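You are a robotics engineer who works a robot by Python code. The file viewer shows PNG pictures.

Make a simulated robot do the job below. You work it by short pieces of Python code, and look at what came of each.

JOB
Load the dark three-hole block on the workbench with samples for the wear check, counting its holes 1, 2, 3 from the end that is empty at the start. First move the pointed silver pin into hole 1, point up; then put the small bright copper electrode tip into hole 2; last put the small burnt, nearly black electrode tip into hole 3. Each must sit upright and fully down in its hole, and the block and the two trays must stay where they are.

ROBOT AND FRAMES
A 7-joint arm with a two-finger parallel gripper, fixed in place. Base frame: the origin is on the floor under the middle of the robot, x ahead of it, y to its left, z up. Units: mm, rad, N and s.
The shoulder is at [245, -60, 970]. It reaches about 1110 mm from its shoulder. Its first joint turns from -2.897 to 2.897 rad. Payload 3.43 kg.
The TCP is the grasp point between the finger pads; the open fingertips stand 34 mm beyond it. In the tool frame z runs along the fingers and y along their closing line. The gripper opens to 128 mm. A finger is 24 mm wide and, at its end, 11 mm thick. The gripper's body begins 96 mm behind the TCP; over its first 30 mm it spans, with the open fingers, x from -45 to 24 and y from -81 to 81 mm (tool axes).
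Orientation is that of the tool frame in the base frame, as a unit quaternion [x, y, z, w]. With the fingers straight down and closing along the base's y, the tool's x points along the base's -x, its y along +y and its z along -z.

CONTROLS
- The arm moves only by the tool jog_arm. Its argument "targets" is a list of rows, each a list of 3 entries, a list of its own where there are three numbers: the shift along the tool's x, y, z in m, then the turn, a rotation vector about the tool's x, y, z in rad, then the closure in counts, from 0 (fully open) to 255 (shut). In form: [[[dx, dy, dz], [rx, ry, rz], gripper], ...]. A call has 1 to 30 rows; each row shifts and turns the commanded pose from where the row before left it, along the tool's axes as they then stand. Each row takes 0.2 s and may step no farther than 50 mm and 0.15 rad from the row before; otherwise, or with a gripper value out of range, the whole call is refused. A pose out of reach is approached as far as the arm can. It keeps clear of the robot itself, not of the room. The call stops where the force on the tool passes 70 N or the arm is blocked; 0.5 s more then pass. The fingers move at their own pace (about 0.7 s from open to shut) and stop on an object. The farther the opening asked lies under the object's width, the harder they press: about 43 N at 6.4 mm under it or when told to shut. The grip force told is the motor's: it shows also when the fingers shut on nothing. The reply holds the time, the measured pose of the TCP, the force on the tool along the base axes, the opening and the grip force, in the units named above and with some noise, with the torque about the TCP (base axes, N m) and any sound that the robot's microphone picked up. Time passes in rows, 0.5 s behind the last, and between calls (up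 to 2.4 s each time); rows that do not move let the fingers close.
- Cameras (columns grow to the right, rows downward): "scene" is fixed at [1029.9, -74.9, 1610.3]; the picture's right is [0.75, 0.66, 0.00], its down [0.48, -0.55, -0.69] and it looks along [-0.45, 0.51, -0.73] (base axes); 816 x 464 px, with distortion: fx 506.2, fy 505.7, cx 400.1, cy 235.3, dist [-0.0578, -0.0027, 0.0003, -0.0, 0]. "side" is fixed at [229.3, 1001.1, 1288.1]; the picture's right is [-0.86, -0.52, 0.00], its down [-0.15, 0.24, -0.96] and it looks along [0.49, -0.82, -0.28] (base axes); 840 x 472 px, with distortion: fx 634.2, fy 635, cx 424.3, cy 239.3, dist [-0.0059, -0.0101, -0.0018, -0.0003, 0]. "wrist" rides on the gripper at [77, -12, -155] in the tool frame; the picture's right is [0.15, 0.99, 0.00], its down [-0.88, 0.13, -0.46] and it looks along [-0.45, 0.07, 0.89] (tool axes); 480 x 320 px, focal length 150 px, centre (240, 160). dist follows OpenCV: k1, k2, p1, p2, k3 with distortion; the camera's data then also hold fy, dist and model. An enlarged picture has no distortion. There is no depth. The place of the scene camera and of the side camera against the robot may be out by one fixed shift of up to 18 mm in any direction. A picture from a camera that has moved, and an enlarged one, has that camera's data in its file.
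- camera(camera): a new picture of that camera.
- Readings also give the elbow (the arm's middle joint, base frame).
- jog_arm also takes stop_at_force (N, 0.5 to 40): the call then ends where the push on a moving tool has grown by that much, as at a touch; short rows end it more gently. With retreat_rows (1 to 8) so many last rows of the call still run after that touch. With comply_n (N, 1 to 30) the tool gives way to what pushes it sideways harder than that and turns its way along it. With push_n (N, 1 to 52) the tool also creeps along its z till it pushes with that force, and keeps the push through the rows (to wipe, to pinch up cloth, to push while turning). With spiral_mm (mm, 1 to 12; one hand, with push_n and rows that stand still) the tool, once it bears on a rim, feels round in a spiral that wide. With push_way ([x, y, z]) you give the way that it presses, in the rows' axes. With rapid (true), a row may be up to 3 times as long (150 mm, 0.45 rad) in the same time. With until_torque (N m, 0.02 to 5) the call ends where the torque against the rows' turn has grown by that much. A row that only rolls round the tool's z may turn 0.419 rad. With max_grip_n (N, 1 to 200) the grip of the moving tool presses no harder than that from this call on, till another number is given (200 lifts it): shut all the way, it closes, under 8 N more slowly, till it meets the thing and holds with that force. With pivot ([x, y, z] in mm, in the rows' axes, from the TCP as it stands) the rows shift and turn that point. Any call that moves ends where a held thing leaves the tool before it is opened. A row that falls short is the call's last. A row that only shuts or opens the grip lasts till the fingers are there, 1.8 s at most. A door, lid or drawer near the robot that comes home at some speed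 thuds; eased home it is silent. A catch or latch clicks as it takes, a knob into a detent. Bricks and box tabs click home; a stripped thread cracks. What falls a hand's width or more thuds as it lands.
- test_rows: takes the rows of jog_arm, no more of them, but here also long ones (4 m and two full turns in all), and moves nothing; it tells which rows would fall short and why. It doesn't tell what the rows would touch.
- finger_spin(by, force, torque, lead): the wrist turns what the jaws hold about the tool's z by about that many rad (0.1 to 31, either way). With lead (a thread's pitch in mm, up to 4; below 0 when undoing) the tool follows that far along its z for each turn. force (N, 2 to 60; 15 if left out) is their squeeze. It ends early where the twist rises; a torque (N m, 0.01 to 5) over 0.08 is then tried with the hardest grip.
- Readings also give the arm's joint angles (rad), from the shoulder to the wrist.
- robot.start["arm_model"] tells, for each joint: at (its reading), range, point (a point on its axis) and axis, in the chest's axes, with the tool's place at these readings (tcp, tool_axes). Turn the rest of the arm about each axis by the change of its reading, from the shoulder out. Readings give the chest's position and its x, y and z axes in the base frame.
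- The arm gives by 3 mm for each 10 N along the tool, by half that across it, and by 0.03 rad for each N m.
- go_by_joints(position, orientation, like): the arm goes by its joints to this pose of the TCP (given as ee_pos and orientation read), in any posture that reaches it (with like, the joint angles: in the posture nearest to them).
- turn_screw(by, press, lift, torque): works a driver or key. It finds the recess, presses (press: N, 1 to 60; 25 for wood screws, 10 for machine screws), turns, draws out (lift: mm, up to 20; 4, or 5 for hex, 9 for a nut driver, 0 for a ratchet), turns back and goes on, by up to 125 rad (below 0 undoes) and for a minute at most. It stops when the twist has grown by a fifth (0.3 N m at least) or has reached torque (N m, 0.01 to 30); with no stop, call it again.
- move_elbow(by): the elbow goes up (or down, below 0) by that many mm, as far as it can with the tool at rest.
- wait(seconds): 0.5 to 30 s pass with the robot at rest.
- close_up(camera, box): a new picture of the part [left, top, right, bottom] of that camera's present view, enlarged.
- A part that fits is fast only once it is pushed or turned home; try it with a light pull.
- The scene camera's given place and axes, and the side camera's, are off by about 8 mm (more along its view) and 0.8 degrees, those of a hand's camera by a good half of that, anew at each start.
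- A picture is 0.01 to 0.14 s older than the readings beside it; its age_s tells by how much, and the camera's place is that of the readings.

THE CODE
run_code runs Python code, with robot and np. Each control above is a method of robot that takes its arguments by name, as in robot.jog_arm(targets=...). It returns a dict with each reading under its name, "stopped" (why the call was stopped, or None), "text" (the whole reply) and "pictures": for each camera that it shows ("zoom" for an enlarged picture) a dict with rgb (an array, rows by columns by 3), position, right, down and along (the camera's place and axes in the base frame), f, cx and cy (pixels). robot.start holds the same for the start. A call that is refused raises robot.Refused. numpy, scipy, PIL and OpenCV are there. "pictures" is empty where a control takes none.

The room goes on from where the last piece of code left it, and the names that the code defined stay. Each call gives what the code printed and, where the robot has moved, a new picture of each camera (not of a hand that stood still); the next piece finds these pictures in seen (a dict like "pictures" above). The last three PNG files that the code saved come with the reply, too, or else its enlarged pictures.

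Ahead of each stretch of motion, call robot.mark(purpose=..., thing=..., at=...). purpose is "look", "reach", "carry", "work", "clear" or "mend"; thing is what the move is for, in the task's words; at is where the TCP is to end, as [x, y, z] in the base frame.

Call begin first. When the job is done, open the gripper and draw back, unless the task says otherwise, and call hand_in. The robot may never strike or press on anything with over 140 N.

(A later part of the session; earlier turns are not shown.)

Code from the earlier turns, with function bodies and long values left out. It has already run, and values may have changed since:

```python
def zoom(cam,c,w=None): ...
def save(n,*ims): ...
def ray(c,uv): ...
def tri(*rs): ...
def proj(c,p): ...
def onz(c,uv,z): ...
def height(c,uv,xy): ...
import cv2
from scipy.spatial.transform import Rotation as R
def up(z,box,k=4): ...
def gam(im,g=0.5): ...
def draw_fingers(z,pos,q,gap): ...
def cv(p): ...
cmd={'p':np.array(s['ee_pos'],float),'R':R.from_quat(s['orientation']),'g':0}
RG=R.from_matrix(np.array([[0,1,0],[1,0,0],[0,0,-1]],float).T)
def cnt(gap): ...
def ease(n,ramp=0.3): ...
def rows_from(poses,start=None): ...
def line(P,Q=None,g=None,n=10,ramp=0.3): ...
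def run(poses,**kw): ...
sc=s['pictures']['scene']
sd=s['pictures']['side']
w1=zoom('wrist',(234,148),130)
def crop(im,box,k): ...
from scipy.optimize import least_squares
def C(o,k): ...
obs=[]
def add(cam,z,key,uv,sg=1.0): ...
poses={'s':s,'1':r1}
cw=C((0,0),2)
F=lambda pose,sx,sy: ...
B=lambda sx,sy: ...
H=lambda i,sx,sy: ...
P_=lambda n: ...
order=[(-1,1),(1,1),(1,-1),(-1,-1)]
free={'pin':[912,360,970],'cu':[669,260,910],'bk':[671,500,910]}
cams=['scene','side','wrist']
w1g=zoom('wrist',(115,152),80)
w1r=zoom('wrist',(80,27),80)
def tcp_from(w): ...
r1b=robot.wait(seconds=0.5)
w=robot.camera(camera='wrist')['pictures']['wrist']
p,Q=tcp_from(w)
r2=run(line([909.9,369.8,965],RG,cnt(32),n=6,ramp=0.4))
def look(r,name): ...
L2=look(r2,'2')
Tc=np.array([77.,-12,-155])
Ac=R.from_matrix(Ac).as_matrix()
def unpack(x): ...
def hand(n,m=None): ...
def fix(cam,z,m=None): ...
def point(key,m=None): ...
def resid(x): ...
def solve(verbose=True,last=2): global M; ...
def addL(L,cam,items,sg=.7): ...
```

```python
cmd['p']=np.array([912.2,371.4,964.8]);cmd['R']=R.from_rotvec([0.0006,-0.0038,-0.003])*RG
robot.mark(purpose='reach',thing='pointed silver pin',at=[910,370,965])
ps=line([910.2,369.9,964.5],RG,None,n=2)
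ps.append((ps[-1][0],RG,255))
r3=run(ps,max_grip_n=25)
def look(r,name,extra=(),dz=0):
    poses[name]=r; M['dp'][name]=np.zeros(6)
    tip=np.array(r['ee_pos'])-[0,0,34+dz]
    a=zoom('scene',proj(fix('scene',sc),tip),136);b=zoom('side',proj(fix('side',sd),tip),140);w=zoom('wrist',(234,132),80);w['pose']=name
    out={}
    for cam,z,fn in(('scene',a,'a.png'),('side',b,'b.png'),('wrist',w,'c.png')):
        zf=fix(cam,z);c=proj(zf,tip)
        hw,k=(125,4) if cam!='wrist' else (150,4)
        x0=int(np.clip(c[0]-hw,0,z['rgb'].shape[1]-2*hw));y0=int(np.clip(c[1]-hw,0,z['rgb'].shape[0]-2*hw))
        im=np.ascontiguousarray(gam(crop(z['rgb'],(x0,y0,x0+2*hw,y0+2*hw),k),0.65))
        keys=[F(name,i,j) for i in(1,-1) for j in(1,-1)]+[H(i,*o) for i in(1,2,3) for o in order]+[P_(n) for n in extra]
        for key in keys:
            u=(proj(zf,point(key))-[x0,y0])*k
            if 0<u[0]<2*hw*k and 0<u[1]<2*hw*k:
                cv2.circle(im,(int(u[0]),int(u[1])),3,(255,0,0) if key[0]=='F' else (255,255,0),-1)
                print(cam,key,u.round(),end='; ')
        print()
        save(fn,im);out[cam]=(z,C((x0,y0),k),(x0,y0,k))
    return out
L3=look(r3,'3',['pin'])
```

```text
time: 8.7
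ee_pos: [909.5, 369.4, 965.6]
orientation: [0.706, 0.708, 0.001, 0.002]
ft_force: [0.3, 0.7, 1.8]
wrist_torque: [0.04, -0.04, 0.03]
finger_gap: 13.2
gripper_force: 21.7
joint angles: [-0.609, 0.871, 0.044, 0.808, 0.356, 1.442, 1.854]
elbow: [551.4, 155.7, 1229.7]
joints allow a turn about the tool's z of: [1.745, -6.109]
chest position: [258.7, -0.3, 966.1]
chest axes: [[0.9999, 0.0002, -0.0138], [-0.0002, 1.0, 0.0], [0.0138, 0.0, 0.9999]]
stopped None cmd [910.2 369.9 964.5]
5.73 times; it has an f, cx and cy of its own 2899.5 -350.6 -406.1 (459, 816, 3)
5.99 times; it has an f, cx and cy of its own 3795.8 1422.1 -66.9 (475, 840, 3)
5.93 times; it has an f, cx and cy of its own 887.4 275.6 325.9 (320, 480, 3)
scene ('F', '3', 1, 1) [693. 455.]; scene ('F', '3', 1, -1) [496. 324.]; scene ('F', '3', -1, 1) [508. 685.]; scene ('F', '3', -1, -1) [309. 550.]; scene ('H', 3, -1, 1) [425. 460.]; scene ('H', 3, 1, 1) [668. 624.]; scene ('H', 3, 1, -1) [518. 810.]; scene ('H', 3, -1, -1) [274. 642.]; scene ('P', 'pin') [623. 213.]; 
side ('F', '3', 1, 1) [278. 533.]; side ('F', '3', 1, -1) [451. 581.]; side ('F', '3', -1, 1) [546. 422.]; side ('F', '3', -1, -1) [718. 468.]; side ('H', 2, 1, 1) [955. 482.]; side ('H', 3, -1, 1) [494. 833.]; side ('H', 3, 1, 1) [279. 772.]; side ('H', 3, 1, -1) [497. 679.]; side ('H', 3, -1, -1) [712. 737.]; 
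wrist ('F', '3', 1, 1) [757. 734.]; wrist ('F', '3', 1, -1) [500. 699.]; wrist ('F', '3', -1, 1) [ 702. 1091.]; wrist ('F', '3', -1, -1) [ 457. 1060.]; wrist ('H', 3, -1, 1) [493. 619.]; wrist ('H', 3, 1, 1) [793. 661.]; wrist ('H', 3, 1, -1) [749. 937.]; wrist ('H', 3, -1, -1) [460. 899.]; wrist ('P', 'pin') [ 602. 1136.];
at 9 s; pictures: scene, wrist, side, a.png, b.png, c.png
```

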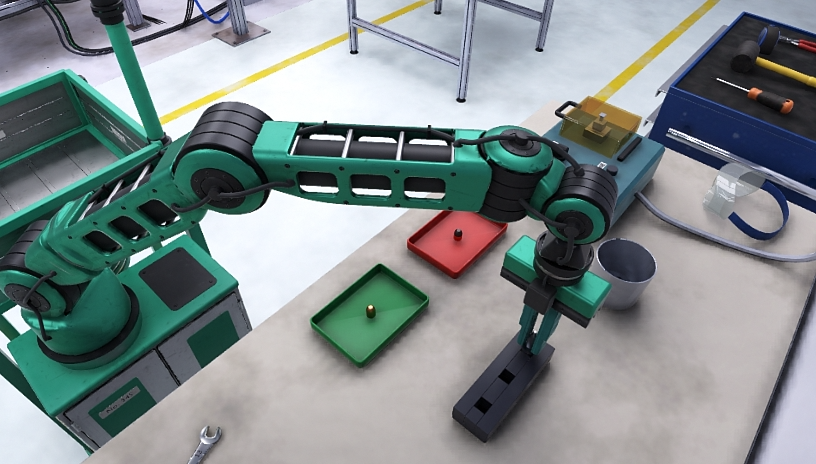

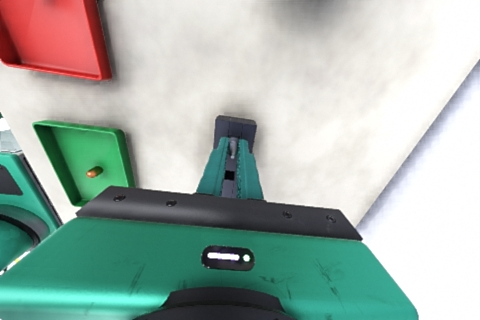

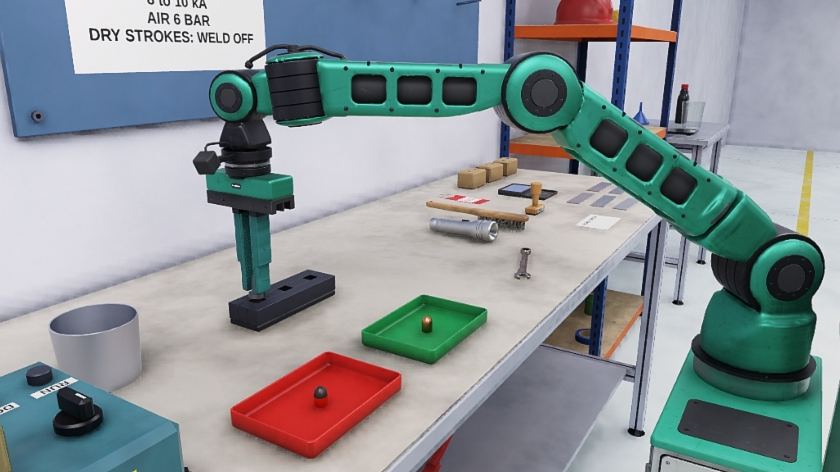

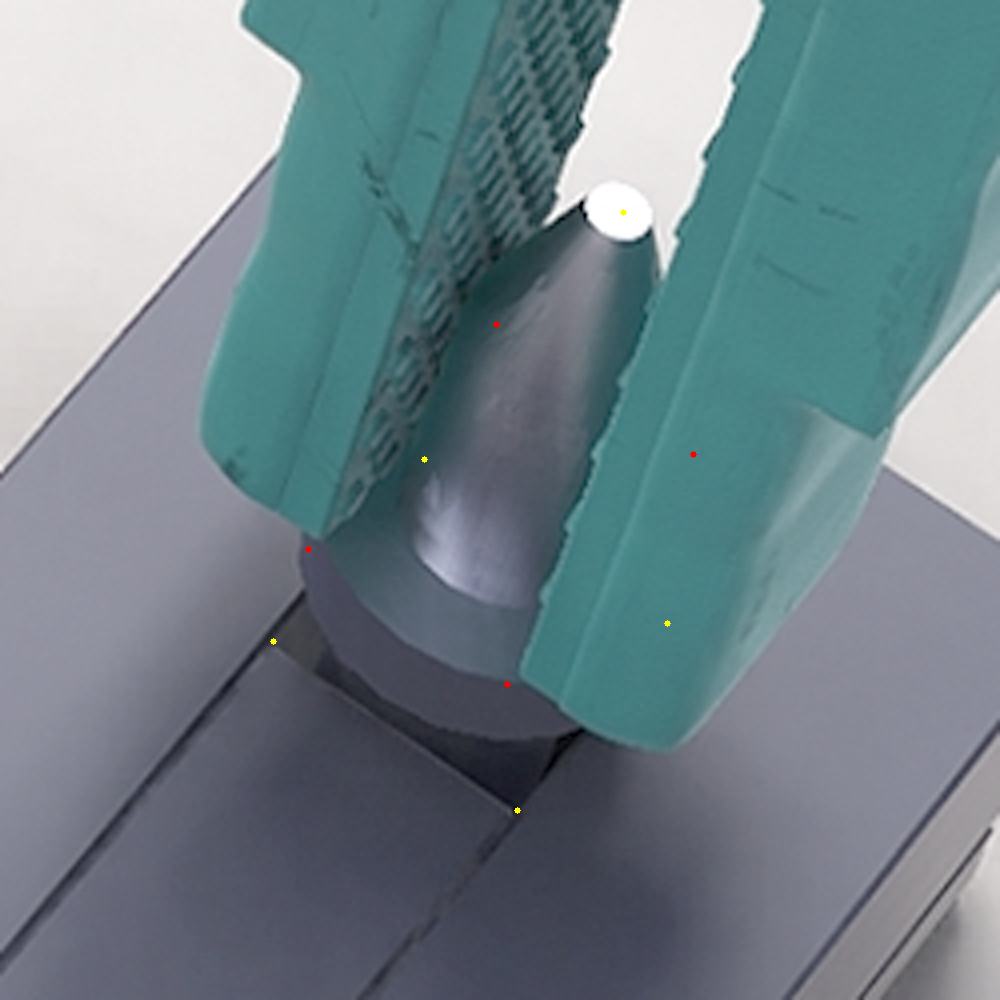

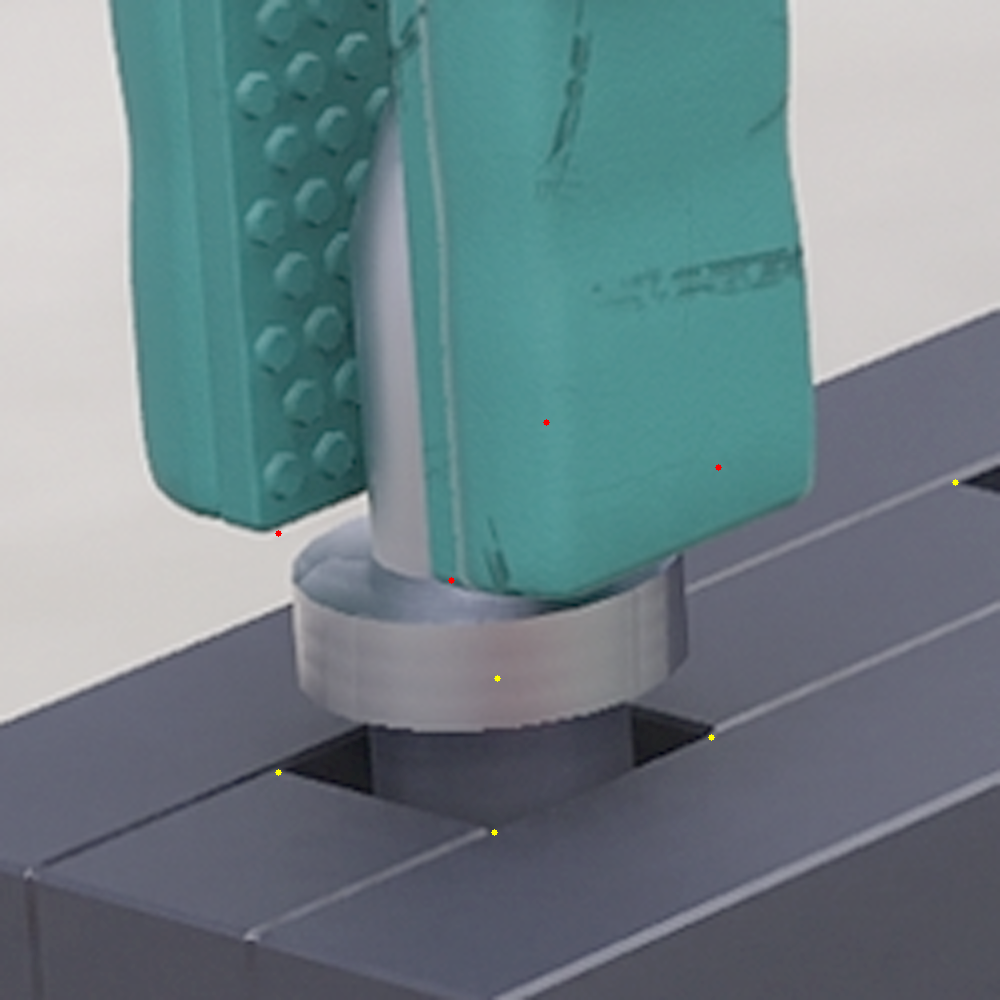

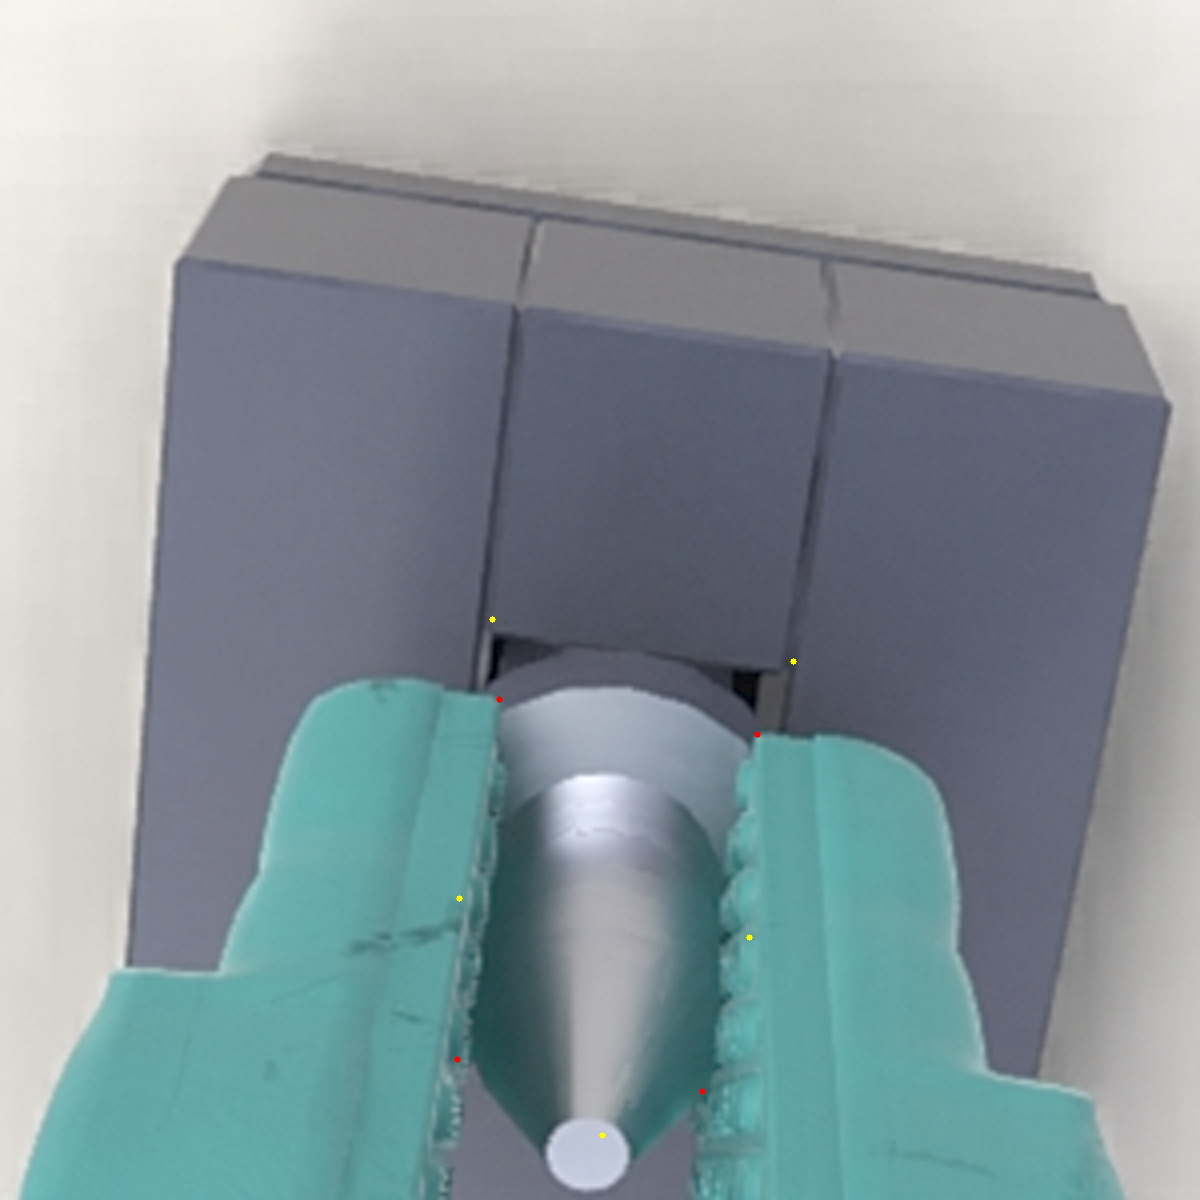

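```python
addL(L3,'scene',[(F('3',-1,-1),(323,538)),(F('3',-1,1),(520,673))])
addL(L3,'side',[(F('3',1,1),(262,532)),(F('3',1,-1),(433,580))])
addL(L3,'wrist',[(F('3',1,-1),(498,697)),(F('3',1,1),(757,734)),(B(-1,1),(175,262)),(B(1,1),(1171,405))])
def path(wps,n,g=None,rad=20,ramp=0.35,Q=None,gfrom=0,gto=1):
    W=[cmd['p']]+[np.array(w,float) for w in wps];pts=[W[0]]
    rads=rad if np.iterable(rad) else [rad]*len(W)
    for i in range(1,len(W)-1):
        a,b,c=W[i-1],W[i],W[i+1];la,lc=np.linalg.norm(a-b),np.linalg.norm(c-b)
        ra,rc=rads[i-1] if np.iterable(rads[i-1]) else (rads[i-1],)*2
        A=b+(a-b)/la*min(ra,la*(1 if i==1 else .5));Cc=b+(c-b)/lc*min(rc,lc*(1 if i==len(W)-2 else .5))
        pts+=[(1-t)**2*A+2*t*(1-t)*b+t*t*Cc for t in np.linspace(0,1,30)]
    pts=np.array(pts+[W[-1]]);S=np.r_[0,np.cumsum(np.linalg.norm(np.diff(pts,axis=0),axis=1))]
    g=cmd['g'] if g is None else g
    return [(np.array([np.interp(u*S[-1],S,pts[:,k]) for k in range(3)]),Q or RG,round(cmd['g']+(g-cmd['g'])*np.clip((u-gfrom)/(gto-gfrom),0,1))) for u in ease(n,ramp)]
ps=path([[910.2,369.9,1012],[910.2,250,1012],[910.2,250,994.5]],n=14,rad=[(15,35),(35,15)],ramp=0.5)
for p in ps: print(p[0])
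robot.mark(purpose='carry',thing='pointed silver pin',at=[910,250,965])
r4=run(ps)
L4=look(r4,'4',dz=25)
```

```text
[910.2  369.9  966.61]
[910.2  369.9  972.85]
[910.2 369.9 982.9]
[910.2  369.9  996.25]
[ 910.2   361.11 1008.26]
[ 910.2   343.71 1011.73]
[ 910.2   324.95 1012.  ]
[ 910.2   306.19 1012.  ]
[ 910.2   288.36 1012.  ]
[ 910.2   272.39 1011.4 ]
[ 910.2   259.4  1008.52]
[ 910.2   251.51 1002.58]
[910.2  250.   996.61]
[910.2 250.  994.5]
time: 11.8
ee_pos: [908.8, 250.0, 994.2]
orientation: [0.706, 0.708, 0.0, 0.001]
ft_force: [-0.3, 0.0, -1.5]
wrist_torque: [0.0, 0.01, 0.01]
finger_gap: 13.1
gripper_force: 21.7
joint angles: [-0.431, 0.674, 0.113, 1.103, 0.36, 1.34, 1.737]
elbow: [531.4, 77.3, 1300.6]
joints allow a turn about the tool's z of: [2.443, -6.283]
chest position: [258.8, -0.3, 966.0]
chest axes: [[0.9999, 0.0002, -0.0138], [-0.0002, 1.0, 0.0], [0.0138, 0.0, 0.9999]]
stopped None cmd [910.2 250.  994.5]
5.76 times; it has an f, cx and cy of its own 2915.4 -82.0 -727.1 (459, 816, 3)
6.00 times; it has an f, cx and cy of its own 3802.4 1105.5 76.8 (475, 840, 3)
5.93 times; it has an f, cx and cy of its own 887.4 275.6 325.9 (320, 480, 3)
scene ('F', '4', 1, 1) [775. 246.]; scene ('F', '4', 1, -1) [565.  90.]; scene ('F', '4', -1, 1) [547. 525.]; scene ('F', '4', -1, -1) [335. 363.]; scene ('H', 1, -1, 1) [448. 461.]; scene ('H', 1, 1, 1) [701. 656.]; scene ('H', 1, 1, -1) [522. 878.]; scene ('H', 1, -1, -1) [267. 678.]; scene ('H', 2, -1, -1) [828.   4.]; 
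side ('F', '4', 1, 1) [289. 184.]; side ('F', '4', 1, -1) [455. 220.]; side ('F', '4', -1, 1) [512.  98.]; side ('F', '4', -1, -1) [677. 133.]; side ('H', 1, -1, 1) [504. 845.]; side ('H', 1, 1, 1) [297. 795.]; side ('H', 1, 1, -1) [477. 718.]; side ('H', 1, -1, -1) [683. 767.]; 
wrist ('F', '4', 1, 1) [744. 734.]; wrist ('F', '4', 1, -1) [489. 699.]; wrist ('F', '4', -1, 1) [ 689. 1091.]; wrist ('F', '4', -1, -1) [ 446. 1060.]; wrist ('H', 1, -1, 1) [517. 500.]; wrist ('H', 1, 1, 1) [786. 539.]; wrist ('H', 1, 1, -1) [746. 791.]; wrist ('H', 1, -1, -1) [486. 755.];
at 12 s; pictures: scene, wrist, side, a.png, b.png, c.png
```

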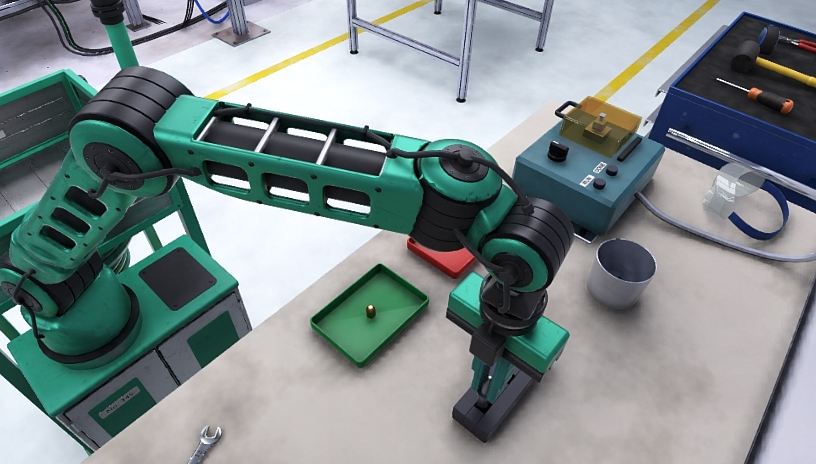

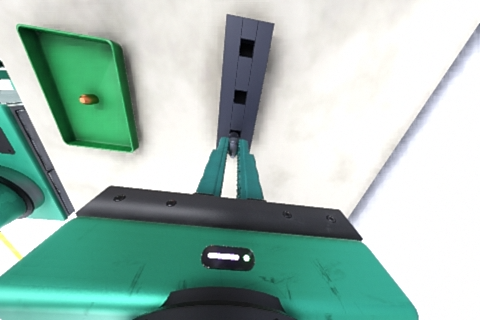

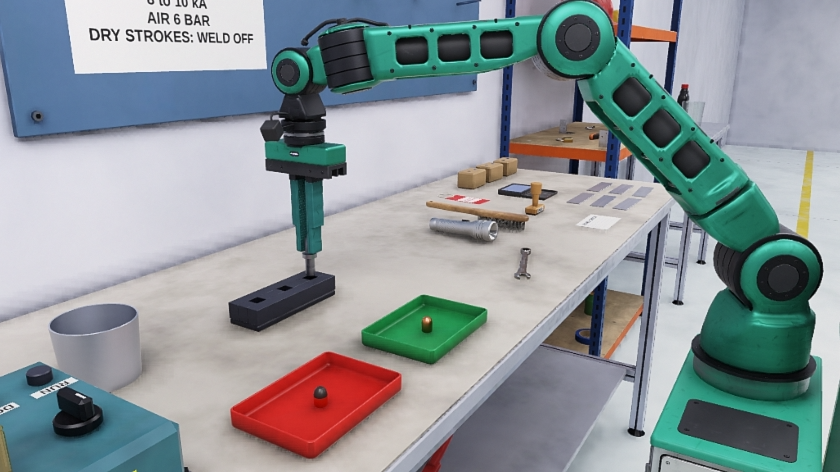

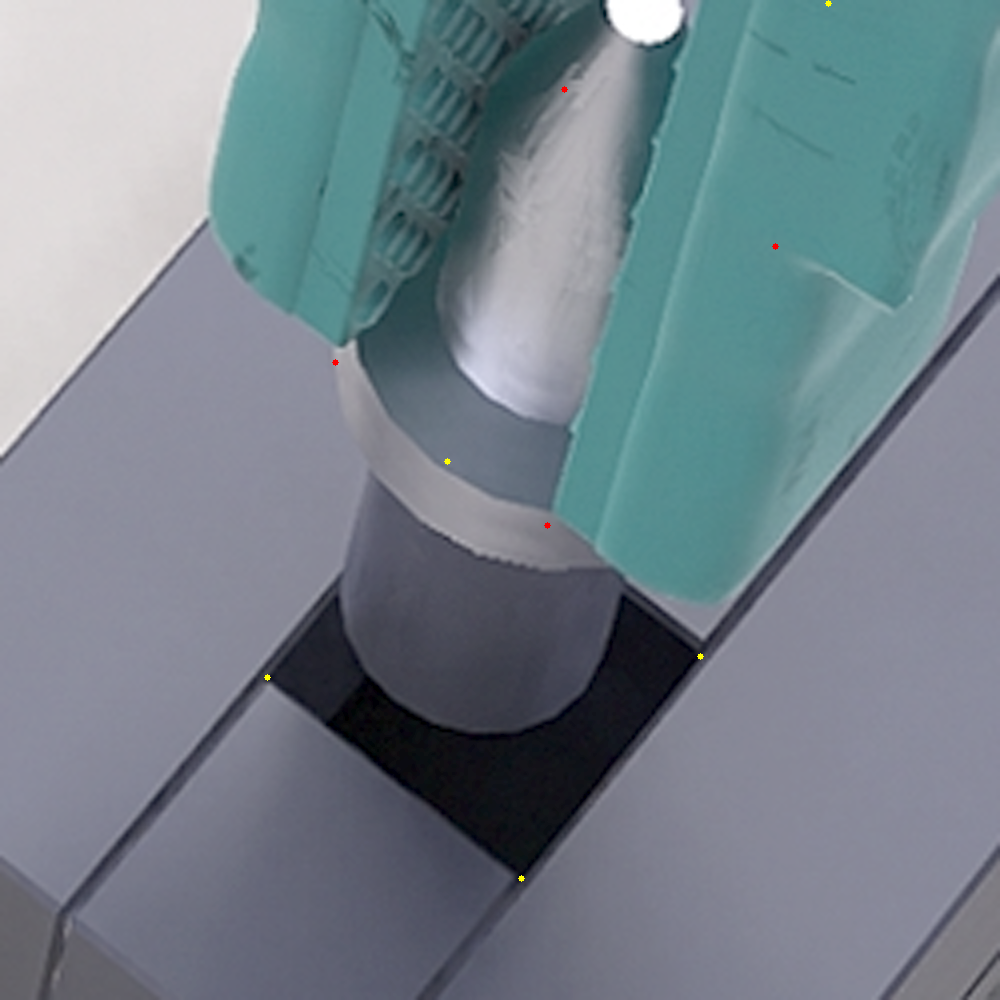

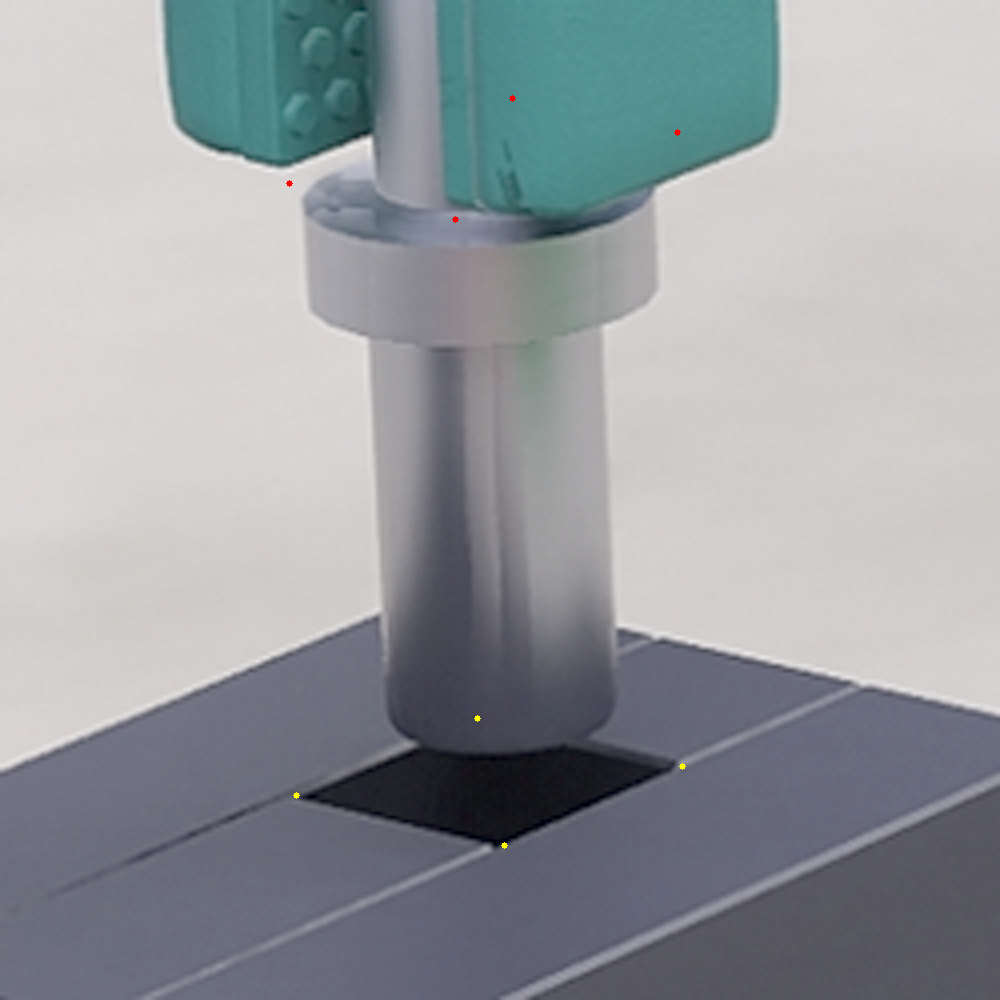

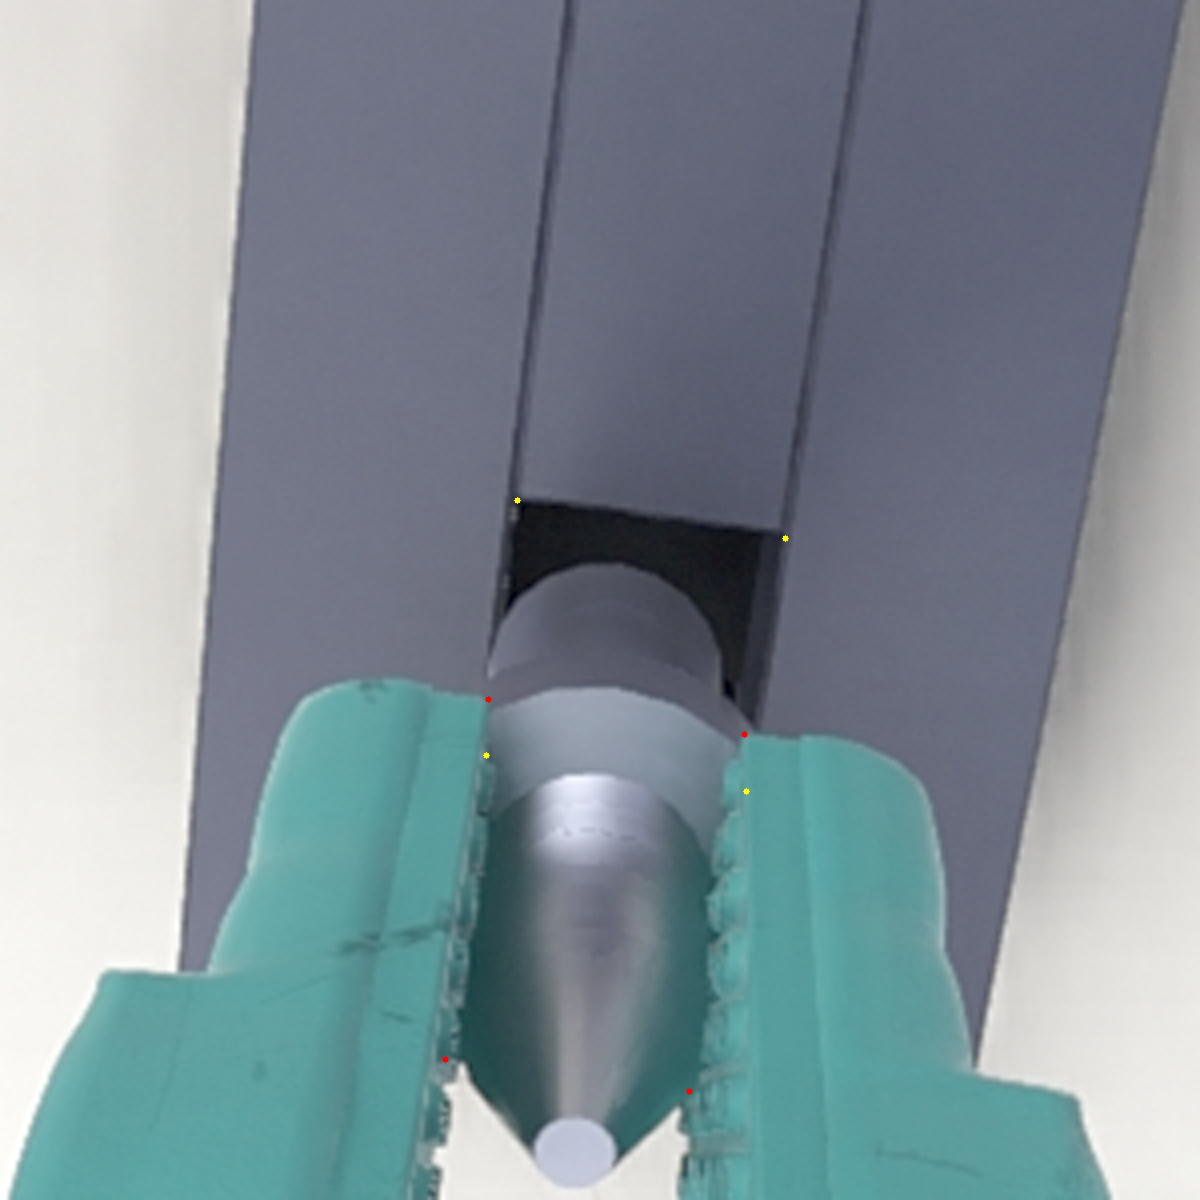

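```python
addL(L4,'scene',[(F('4',-1,-1),(341,348)),(F('4',-1,1),(553,510)),(H(1,-1,-1),(267,680)),(H(1,1,-1),(521,878)),(H(1,1,1),(702,653))])
addL(L4,'side',[(F('4',1,1),(280,167)),(F('4',1,-1),(445,204)),(H(1,1,1),(297,795)),(H(1,-1,1),(501,847)),(H(1,-1,-1),(679,766))])
addL(L4,'wrist',[(F('4',1,-1),(487,697)),(F('4',1,1),(744,734)),(H(1,-1,1),(517,498)),(H(1,1,1),(786,535))])
solve()
def fitcirc(L,pts,c0,r0=8,sr=.3):
    def f(x):
        o=[(x[3]-r0)/sr*.15]
        for cam,ps in pts.items():
            z,c,_=L[cam];zf=fix(cam,z)
            th=np.linspace(0,2*np.pi,721)
            U=np.array([proj(zf,x[:3]+x[3]*np.array([np.cos(t),np.sin(t),0])) for t in th[::6]])
            sc_=np.linalg.norm(x[:3]-zf['position'])/zf['f']
            for p in ps:
                q=np.array(c(*p));a=U[:-1];d=U[1:]-a;t=np.clip(((q-a)*d).sum(1)/(d*d).sum(1),0,1);D=np.linalg.norm(a+t[:,None]*d-q,axis=1);i=D.argmin()
                o.append(D[i]*np.sign(d[i,0]*(q-a[i])[1]-d[i,1]*(q-a[i])[0])*sc_)
        return np.array(o)
    so=least_squares(f,np.r_[c0,r0]);print('circle',so.x,so.fun);return so.x
fitcirc(L4,{'scene':[(343,620),(365,675),(420,722),(490,736),(550,722),(592,685)],'side':[(390,722),(420,745),(500,756),(570,746),(612,720)],'wrist':[(515,600),(560,570),(615,561),(670,580),(708,620)]},[909,250,920])
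```

```text
cost 33.32361761116372 224
blk [910.31 310.24 914.24] 0.04985682041452461 [11.53  0.85  9.37] [29.8 89.4]
pin [910.39 370.11 964.61]
cu [670.41 270.25 905.96]
bk [670.48 509.2  906.44]
pose 3 dp [ 0.24  0.76 -0.09  0.5  -0.84 -1.94] true [909.74 370.16 965.51] tilt [-0.92 -5.09  0.89] tip [909.91 370.13 931.51]
pose 4 dp [ 0.14  0.1   0.86 -1.99  1.08 -1.6 ] true [908.94 250.1  995.06] tilt [-3.4  -0.33  1.23] tip [908.95 249.98 961.06]
hole 1 [910.36 250.24 914.24]
hole 2 [910.31 310.24 914.24]
hole 3 [910.25 370.24 914.24]
circle [908.77 250.06 919.31   7.81] [-0.09 -0.02  0.03 -0.01 -0.17  0.02  0.3   0.04 -0.04  0.14  0.15 -0.18
  0.23 -0.08 -0.12 -0.16 -0.09]
at 12 s; pictures: none, as the robot has not moved
```

```python
zs_=[993,991,989,987,983,978,973,969,966.5,965,964,963.2]
ps=[(np.array([911.4,250.2,z]),RG,255) for z in zs_]
r5=run(ps,stop_at_force=5)
L5=look(r5,'5',dz=5)
```

```text
time: 13.5
ee_pos: [909.0, 250.8, 998.3]
orientation: [0.706, 0.708, 0.004, 0.002]
ft_force: [-1.6, -0.5, 17.5]
wrist_torque: [-0.01, -0.01, 0.01]
finger_gap: 0.0
gripper_force: 17.2
joint angles: [-0.429, 0.674, 0.115, 1.096, 0.361, 1.34, 1.735]
elbow: [531.4, 77.3, 1300.6]
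joints allow a turn about the tool's z of: [2.269, -6.283]
chest position: [257.0, 0.1, 966.4]
chest axes: [[0.9999, 0.0001, -0.0131], [-0.0001, 1.0, 0.0001], [0.0131, -0.0001, 0.9999]]
stopped in row 6: the force on the tool changed by as much as was asked; the commanded pose now lies on the row's line, as far along as the tool got
stopped stopped in row 6: the force on the tool changed by as much as was asked; the commanded pose now lies on the row's line, as far along as the tool got cmd [911.4 250.2 963.2]
5.77 times; it has an f, cx and cy of its own 2921.7 -100.2 -676.2 (459, 816, 3)
6.00 times; it has an f, cx and cy of its own 3802.4 1111.4 160.8 (475, 840, 3)
5.93 times; it has an f, cx and cy of its own 887.4 275.6 325.9 (320, 480, 3)
scene ('F', '5', 1, 1) [647. 334.]; scene ('F', '5', 1, -1) [622. 316.]; scene ('F', '5', -1, 1) [416. 612.]; scene ('F', '5', -1, -1) [391. 594.]; scene ('H', 1, -1, 1) [383. 669.]; scene ('H', 1, 1, 1) [637. 864.]; scene ('H', 1, -1, -1) [202. 886.]; scene ('H', 2, -1, 1) [930.  11.]; scene ('H', 2, -1, -1) [764. 210.]; 
side ('F', '5', 1, 1) [371. 472.]; side ('F', '5', 1, -1) [390. 476.]; side ('F', '5', -1, 1) [595. 387.]; side ('F', '5', -1, -1) [614. 392.]; 
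wrist ('F', '5', 1, 1) [643. 718.]; wrist ('F', '5', 1, -1) [614. 714.]; wrist ('F', '5', -1, 1) [ 594. 1078.]; wrist ('F', '5', -1, -1) [ 565. 1074.]; wrist ('H', 1, -1, 1) [519. 501.]; wrist ('H', 1, 1, 1) [783. 538.]; wrist ('H', 1, 1, -1) [745. 786.]; wrist ('H', 1, -1, -1) [489. 752.];
at 13 s; pictures: scene, wrist, side, a.png, b.png, c.png
```

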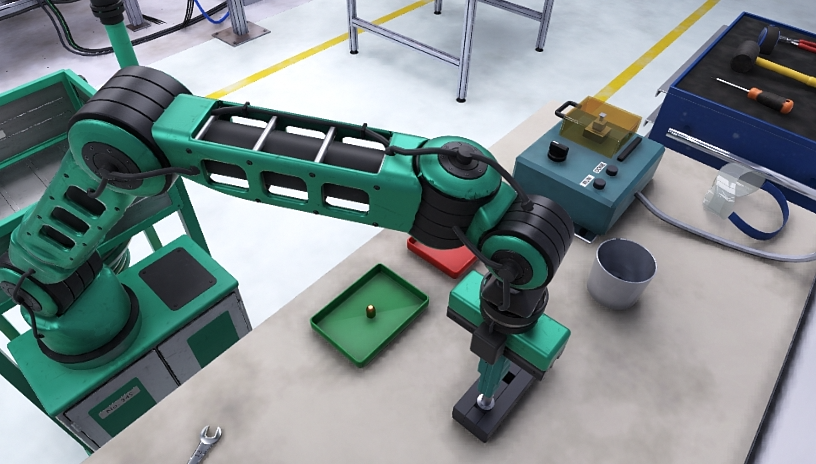

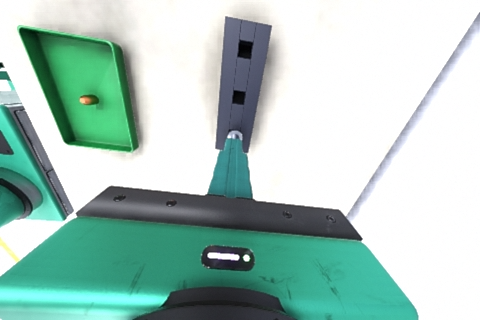

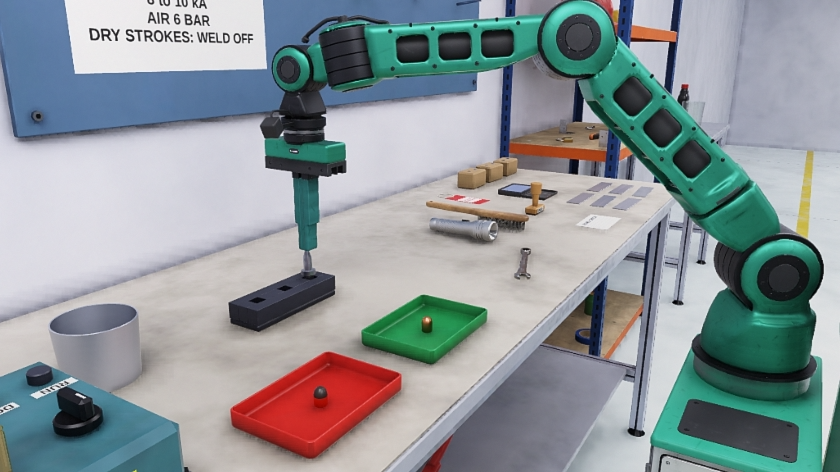

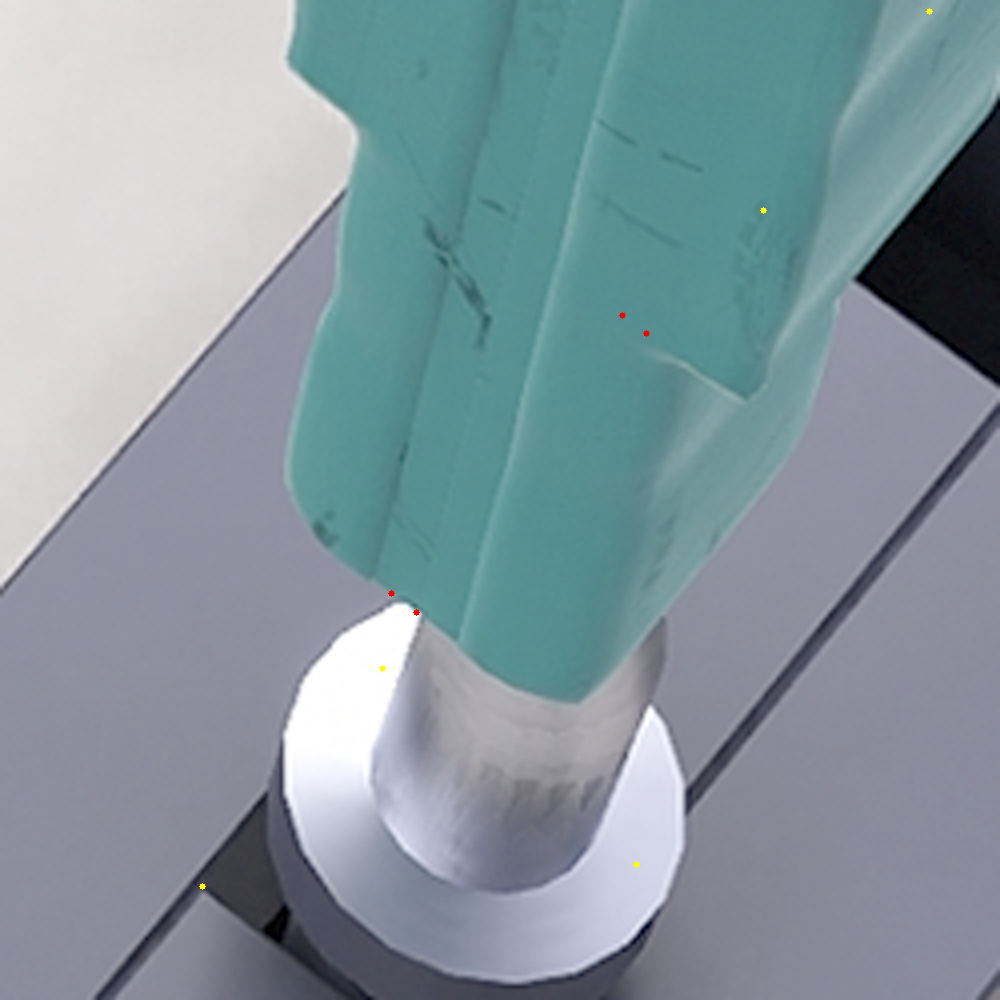

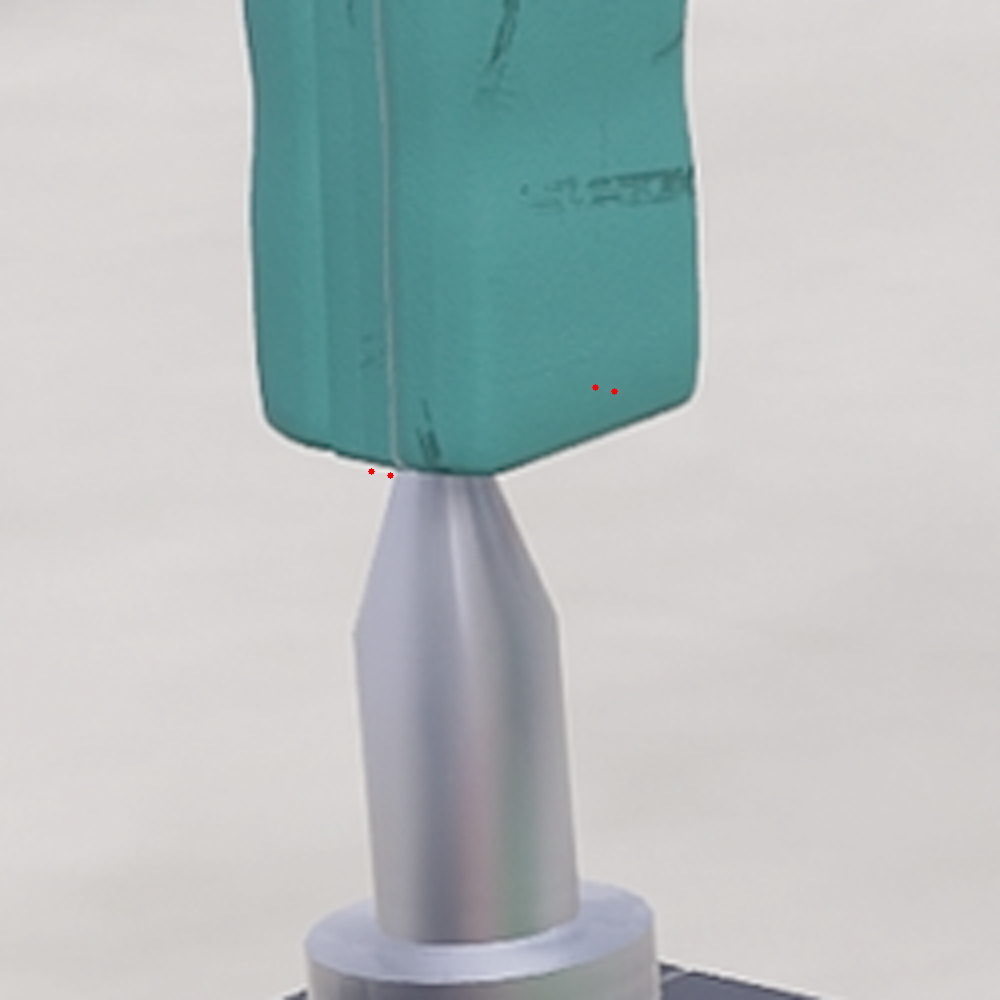

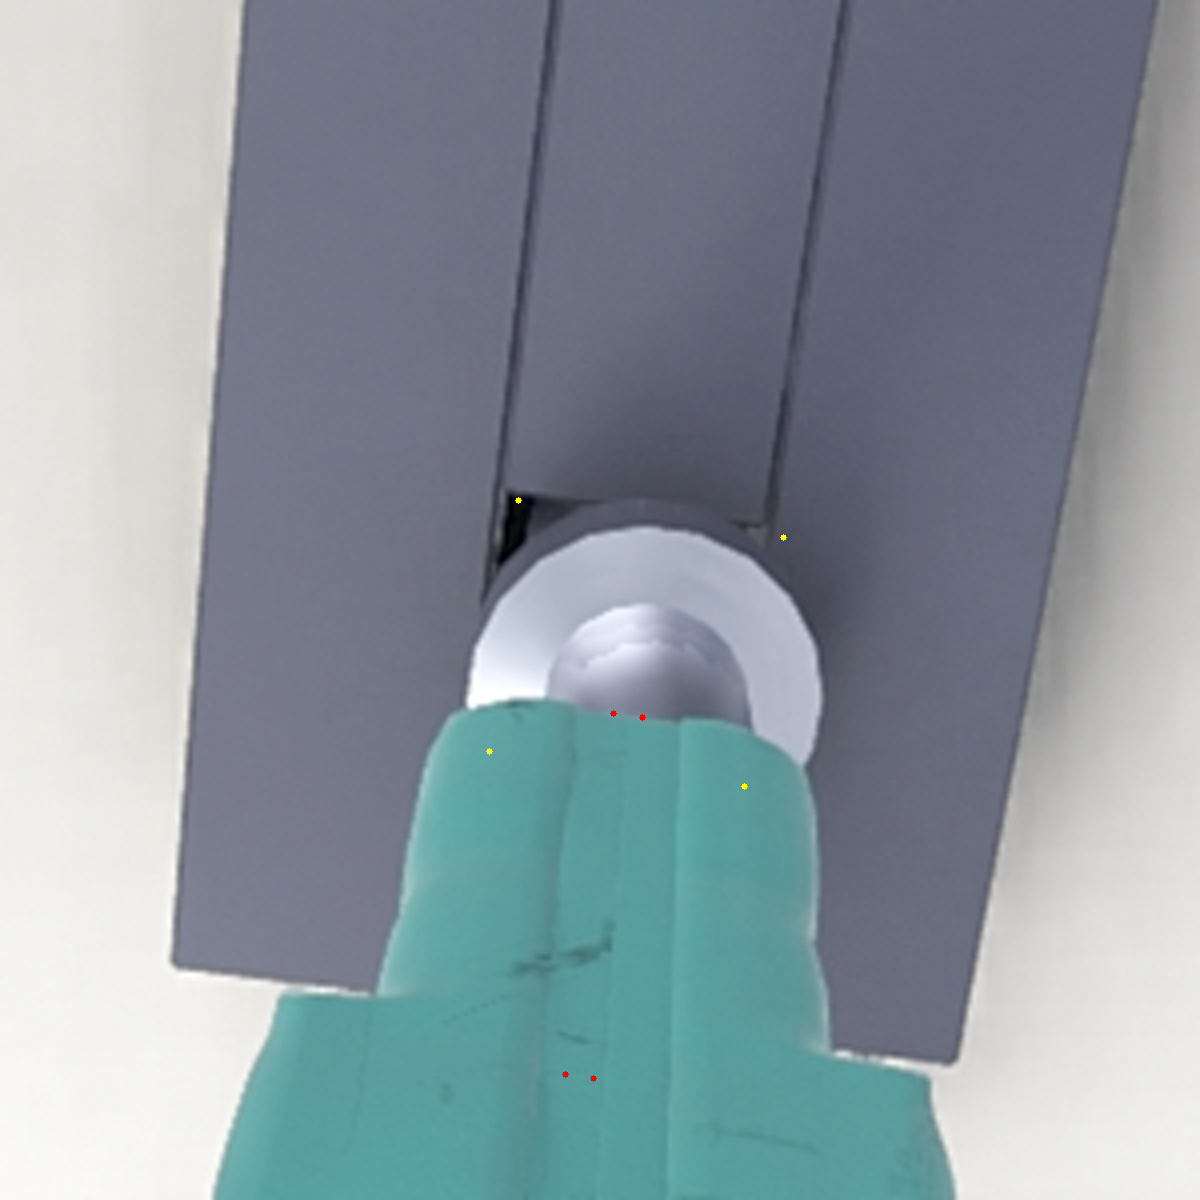

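```python
del poses['5']; del M['dp']['5']
cmd['p']=np.array([911.4,250.2,993.0])
robot.mark(purpose='clear',thing='pointed silver pin',at=[911,250,1018])
r6=run(line([911.4,250.2,1018],RG,None,n=3,ramp=0.5))
L6=look(r6,'6',dz=35)
```

```text
time: 14.5
ee_pos: [909.9, 250.2, 1014.5]
orientation: [0.707, 0.708, 0.001, 0.001]
ft_force: [0.9, 0.3, -0.4]
wrist_torque: [-0.06, -0.01, -0.01]
finger_gap: 0.0
gripper_force: 17.2
joint angles: [-0.445, 0.672, 0.091, 1.056, 0.363, 1.388, 1.726]
elbow: [529.4, 78.4, 1300.5]
joints allow a turn about the tool's z of: [2.443, -6.283]
chest position: [258.4, -0.3, 966.1]
chest axes: [[0.9999, 0.0001, -0.0138], [-0.0001, 1.0, -0.0001], [0.0138, 0.0001, 0.9999]]
stopped None cmd [ 911.4  250.2 1018. ]
5.69 times; it has an f, cx and cy of its own 2880.6 -87.6 -695.5 (459, 816, 3)
5.99 times; it has an f, cx and cy of its own 3800.3 1111.2 115.7 (475, 840, 3)
5.93 times; it has an f, cx and cy of its own 887.4 275.6 325.9 (320, 480, 3)
scene ('F', '6', 1, 1) [709.  89.]; scene ('F', '6', 1, -1) [685.  71.]; scene ('F', '6', -1, 1) [478. 366.]; scene ('F', '6', -1, -1) [453. 347.]; scene ('H', 1, -1, 1) [407. 539.]; scene ('H', 1, 1, 1) [657. 731.]; scene ('H', 1, 1, -1) [480. 951.]; scene ('H', 1, -1, -1) [228. 753.]; scene ('H', 2, -1, -1) [782.  87.]; 
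side ('F', '6', 1, 1) [356.  55.]; side ('F', '6', 1, -1) [375.  59.]; side ('H', 1, -1, 1) [531. 993.]; side ('H', 1, 1, 1) [324. 943.]; side ('H', 1, 1, -1) [504. 865.]; side ('H', 1, -1, -1) [709. 914.]; 
wrist ('F', '6', 1, 1) [627. 718.]; wrist ('F', '6', 1, -1) [598. 714.]; wrist ('F', '6', -1, 1) [ 578. 1078.]; wrist ('F', '6', -1, -1) [ 549. 1074.]; wrist ('H', 1, -1, 1) [510. 428.]; wrist ('H', 1, 1, 1) [760. 463.]; wrist ('H', 1, 1, -1) [724. 701.]; wrist ('H', 1, -1, -1) [481. 668.];
at 14 s; pictures: scene, wrist, side, a.png, b.png, c.png
```

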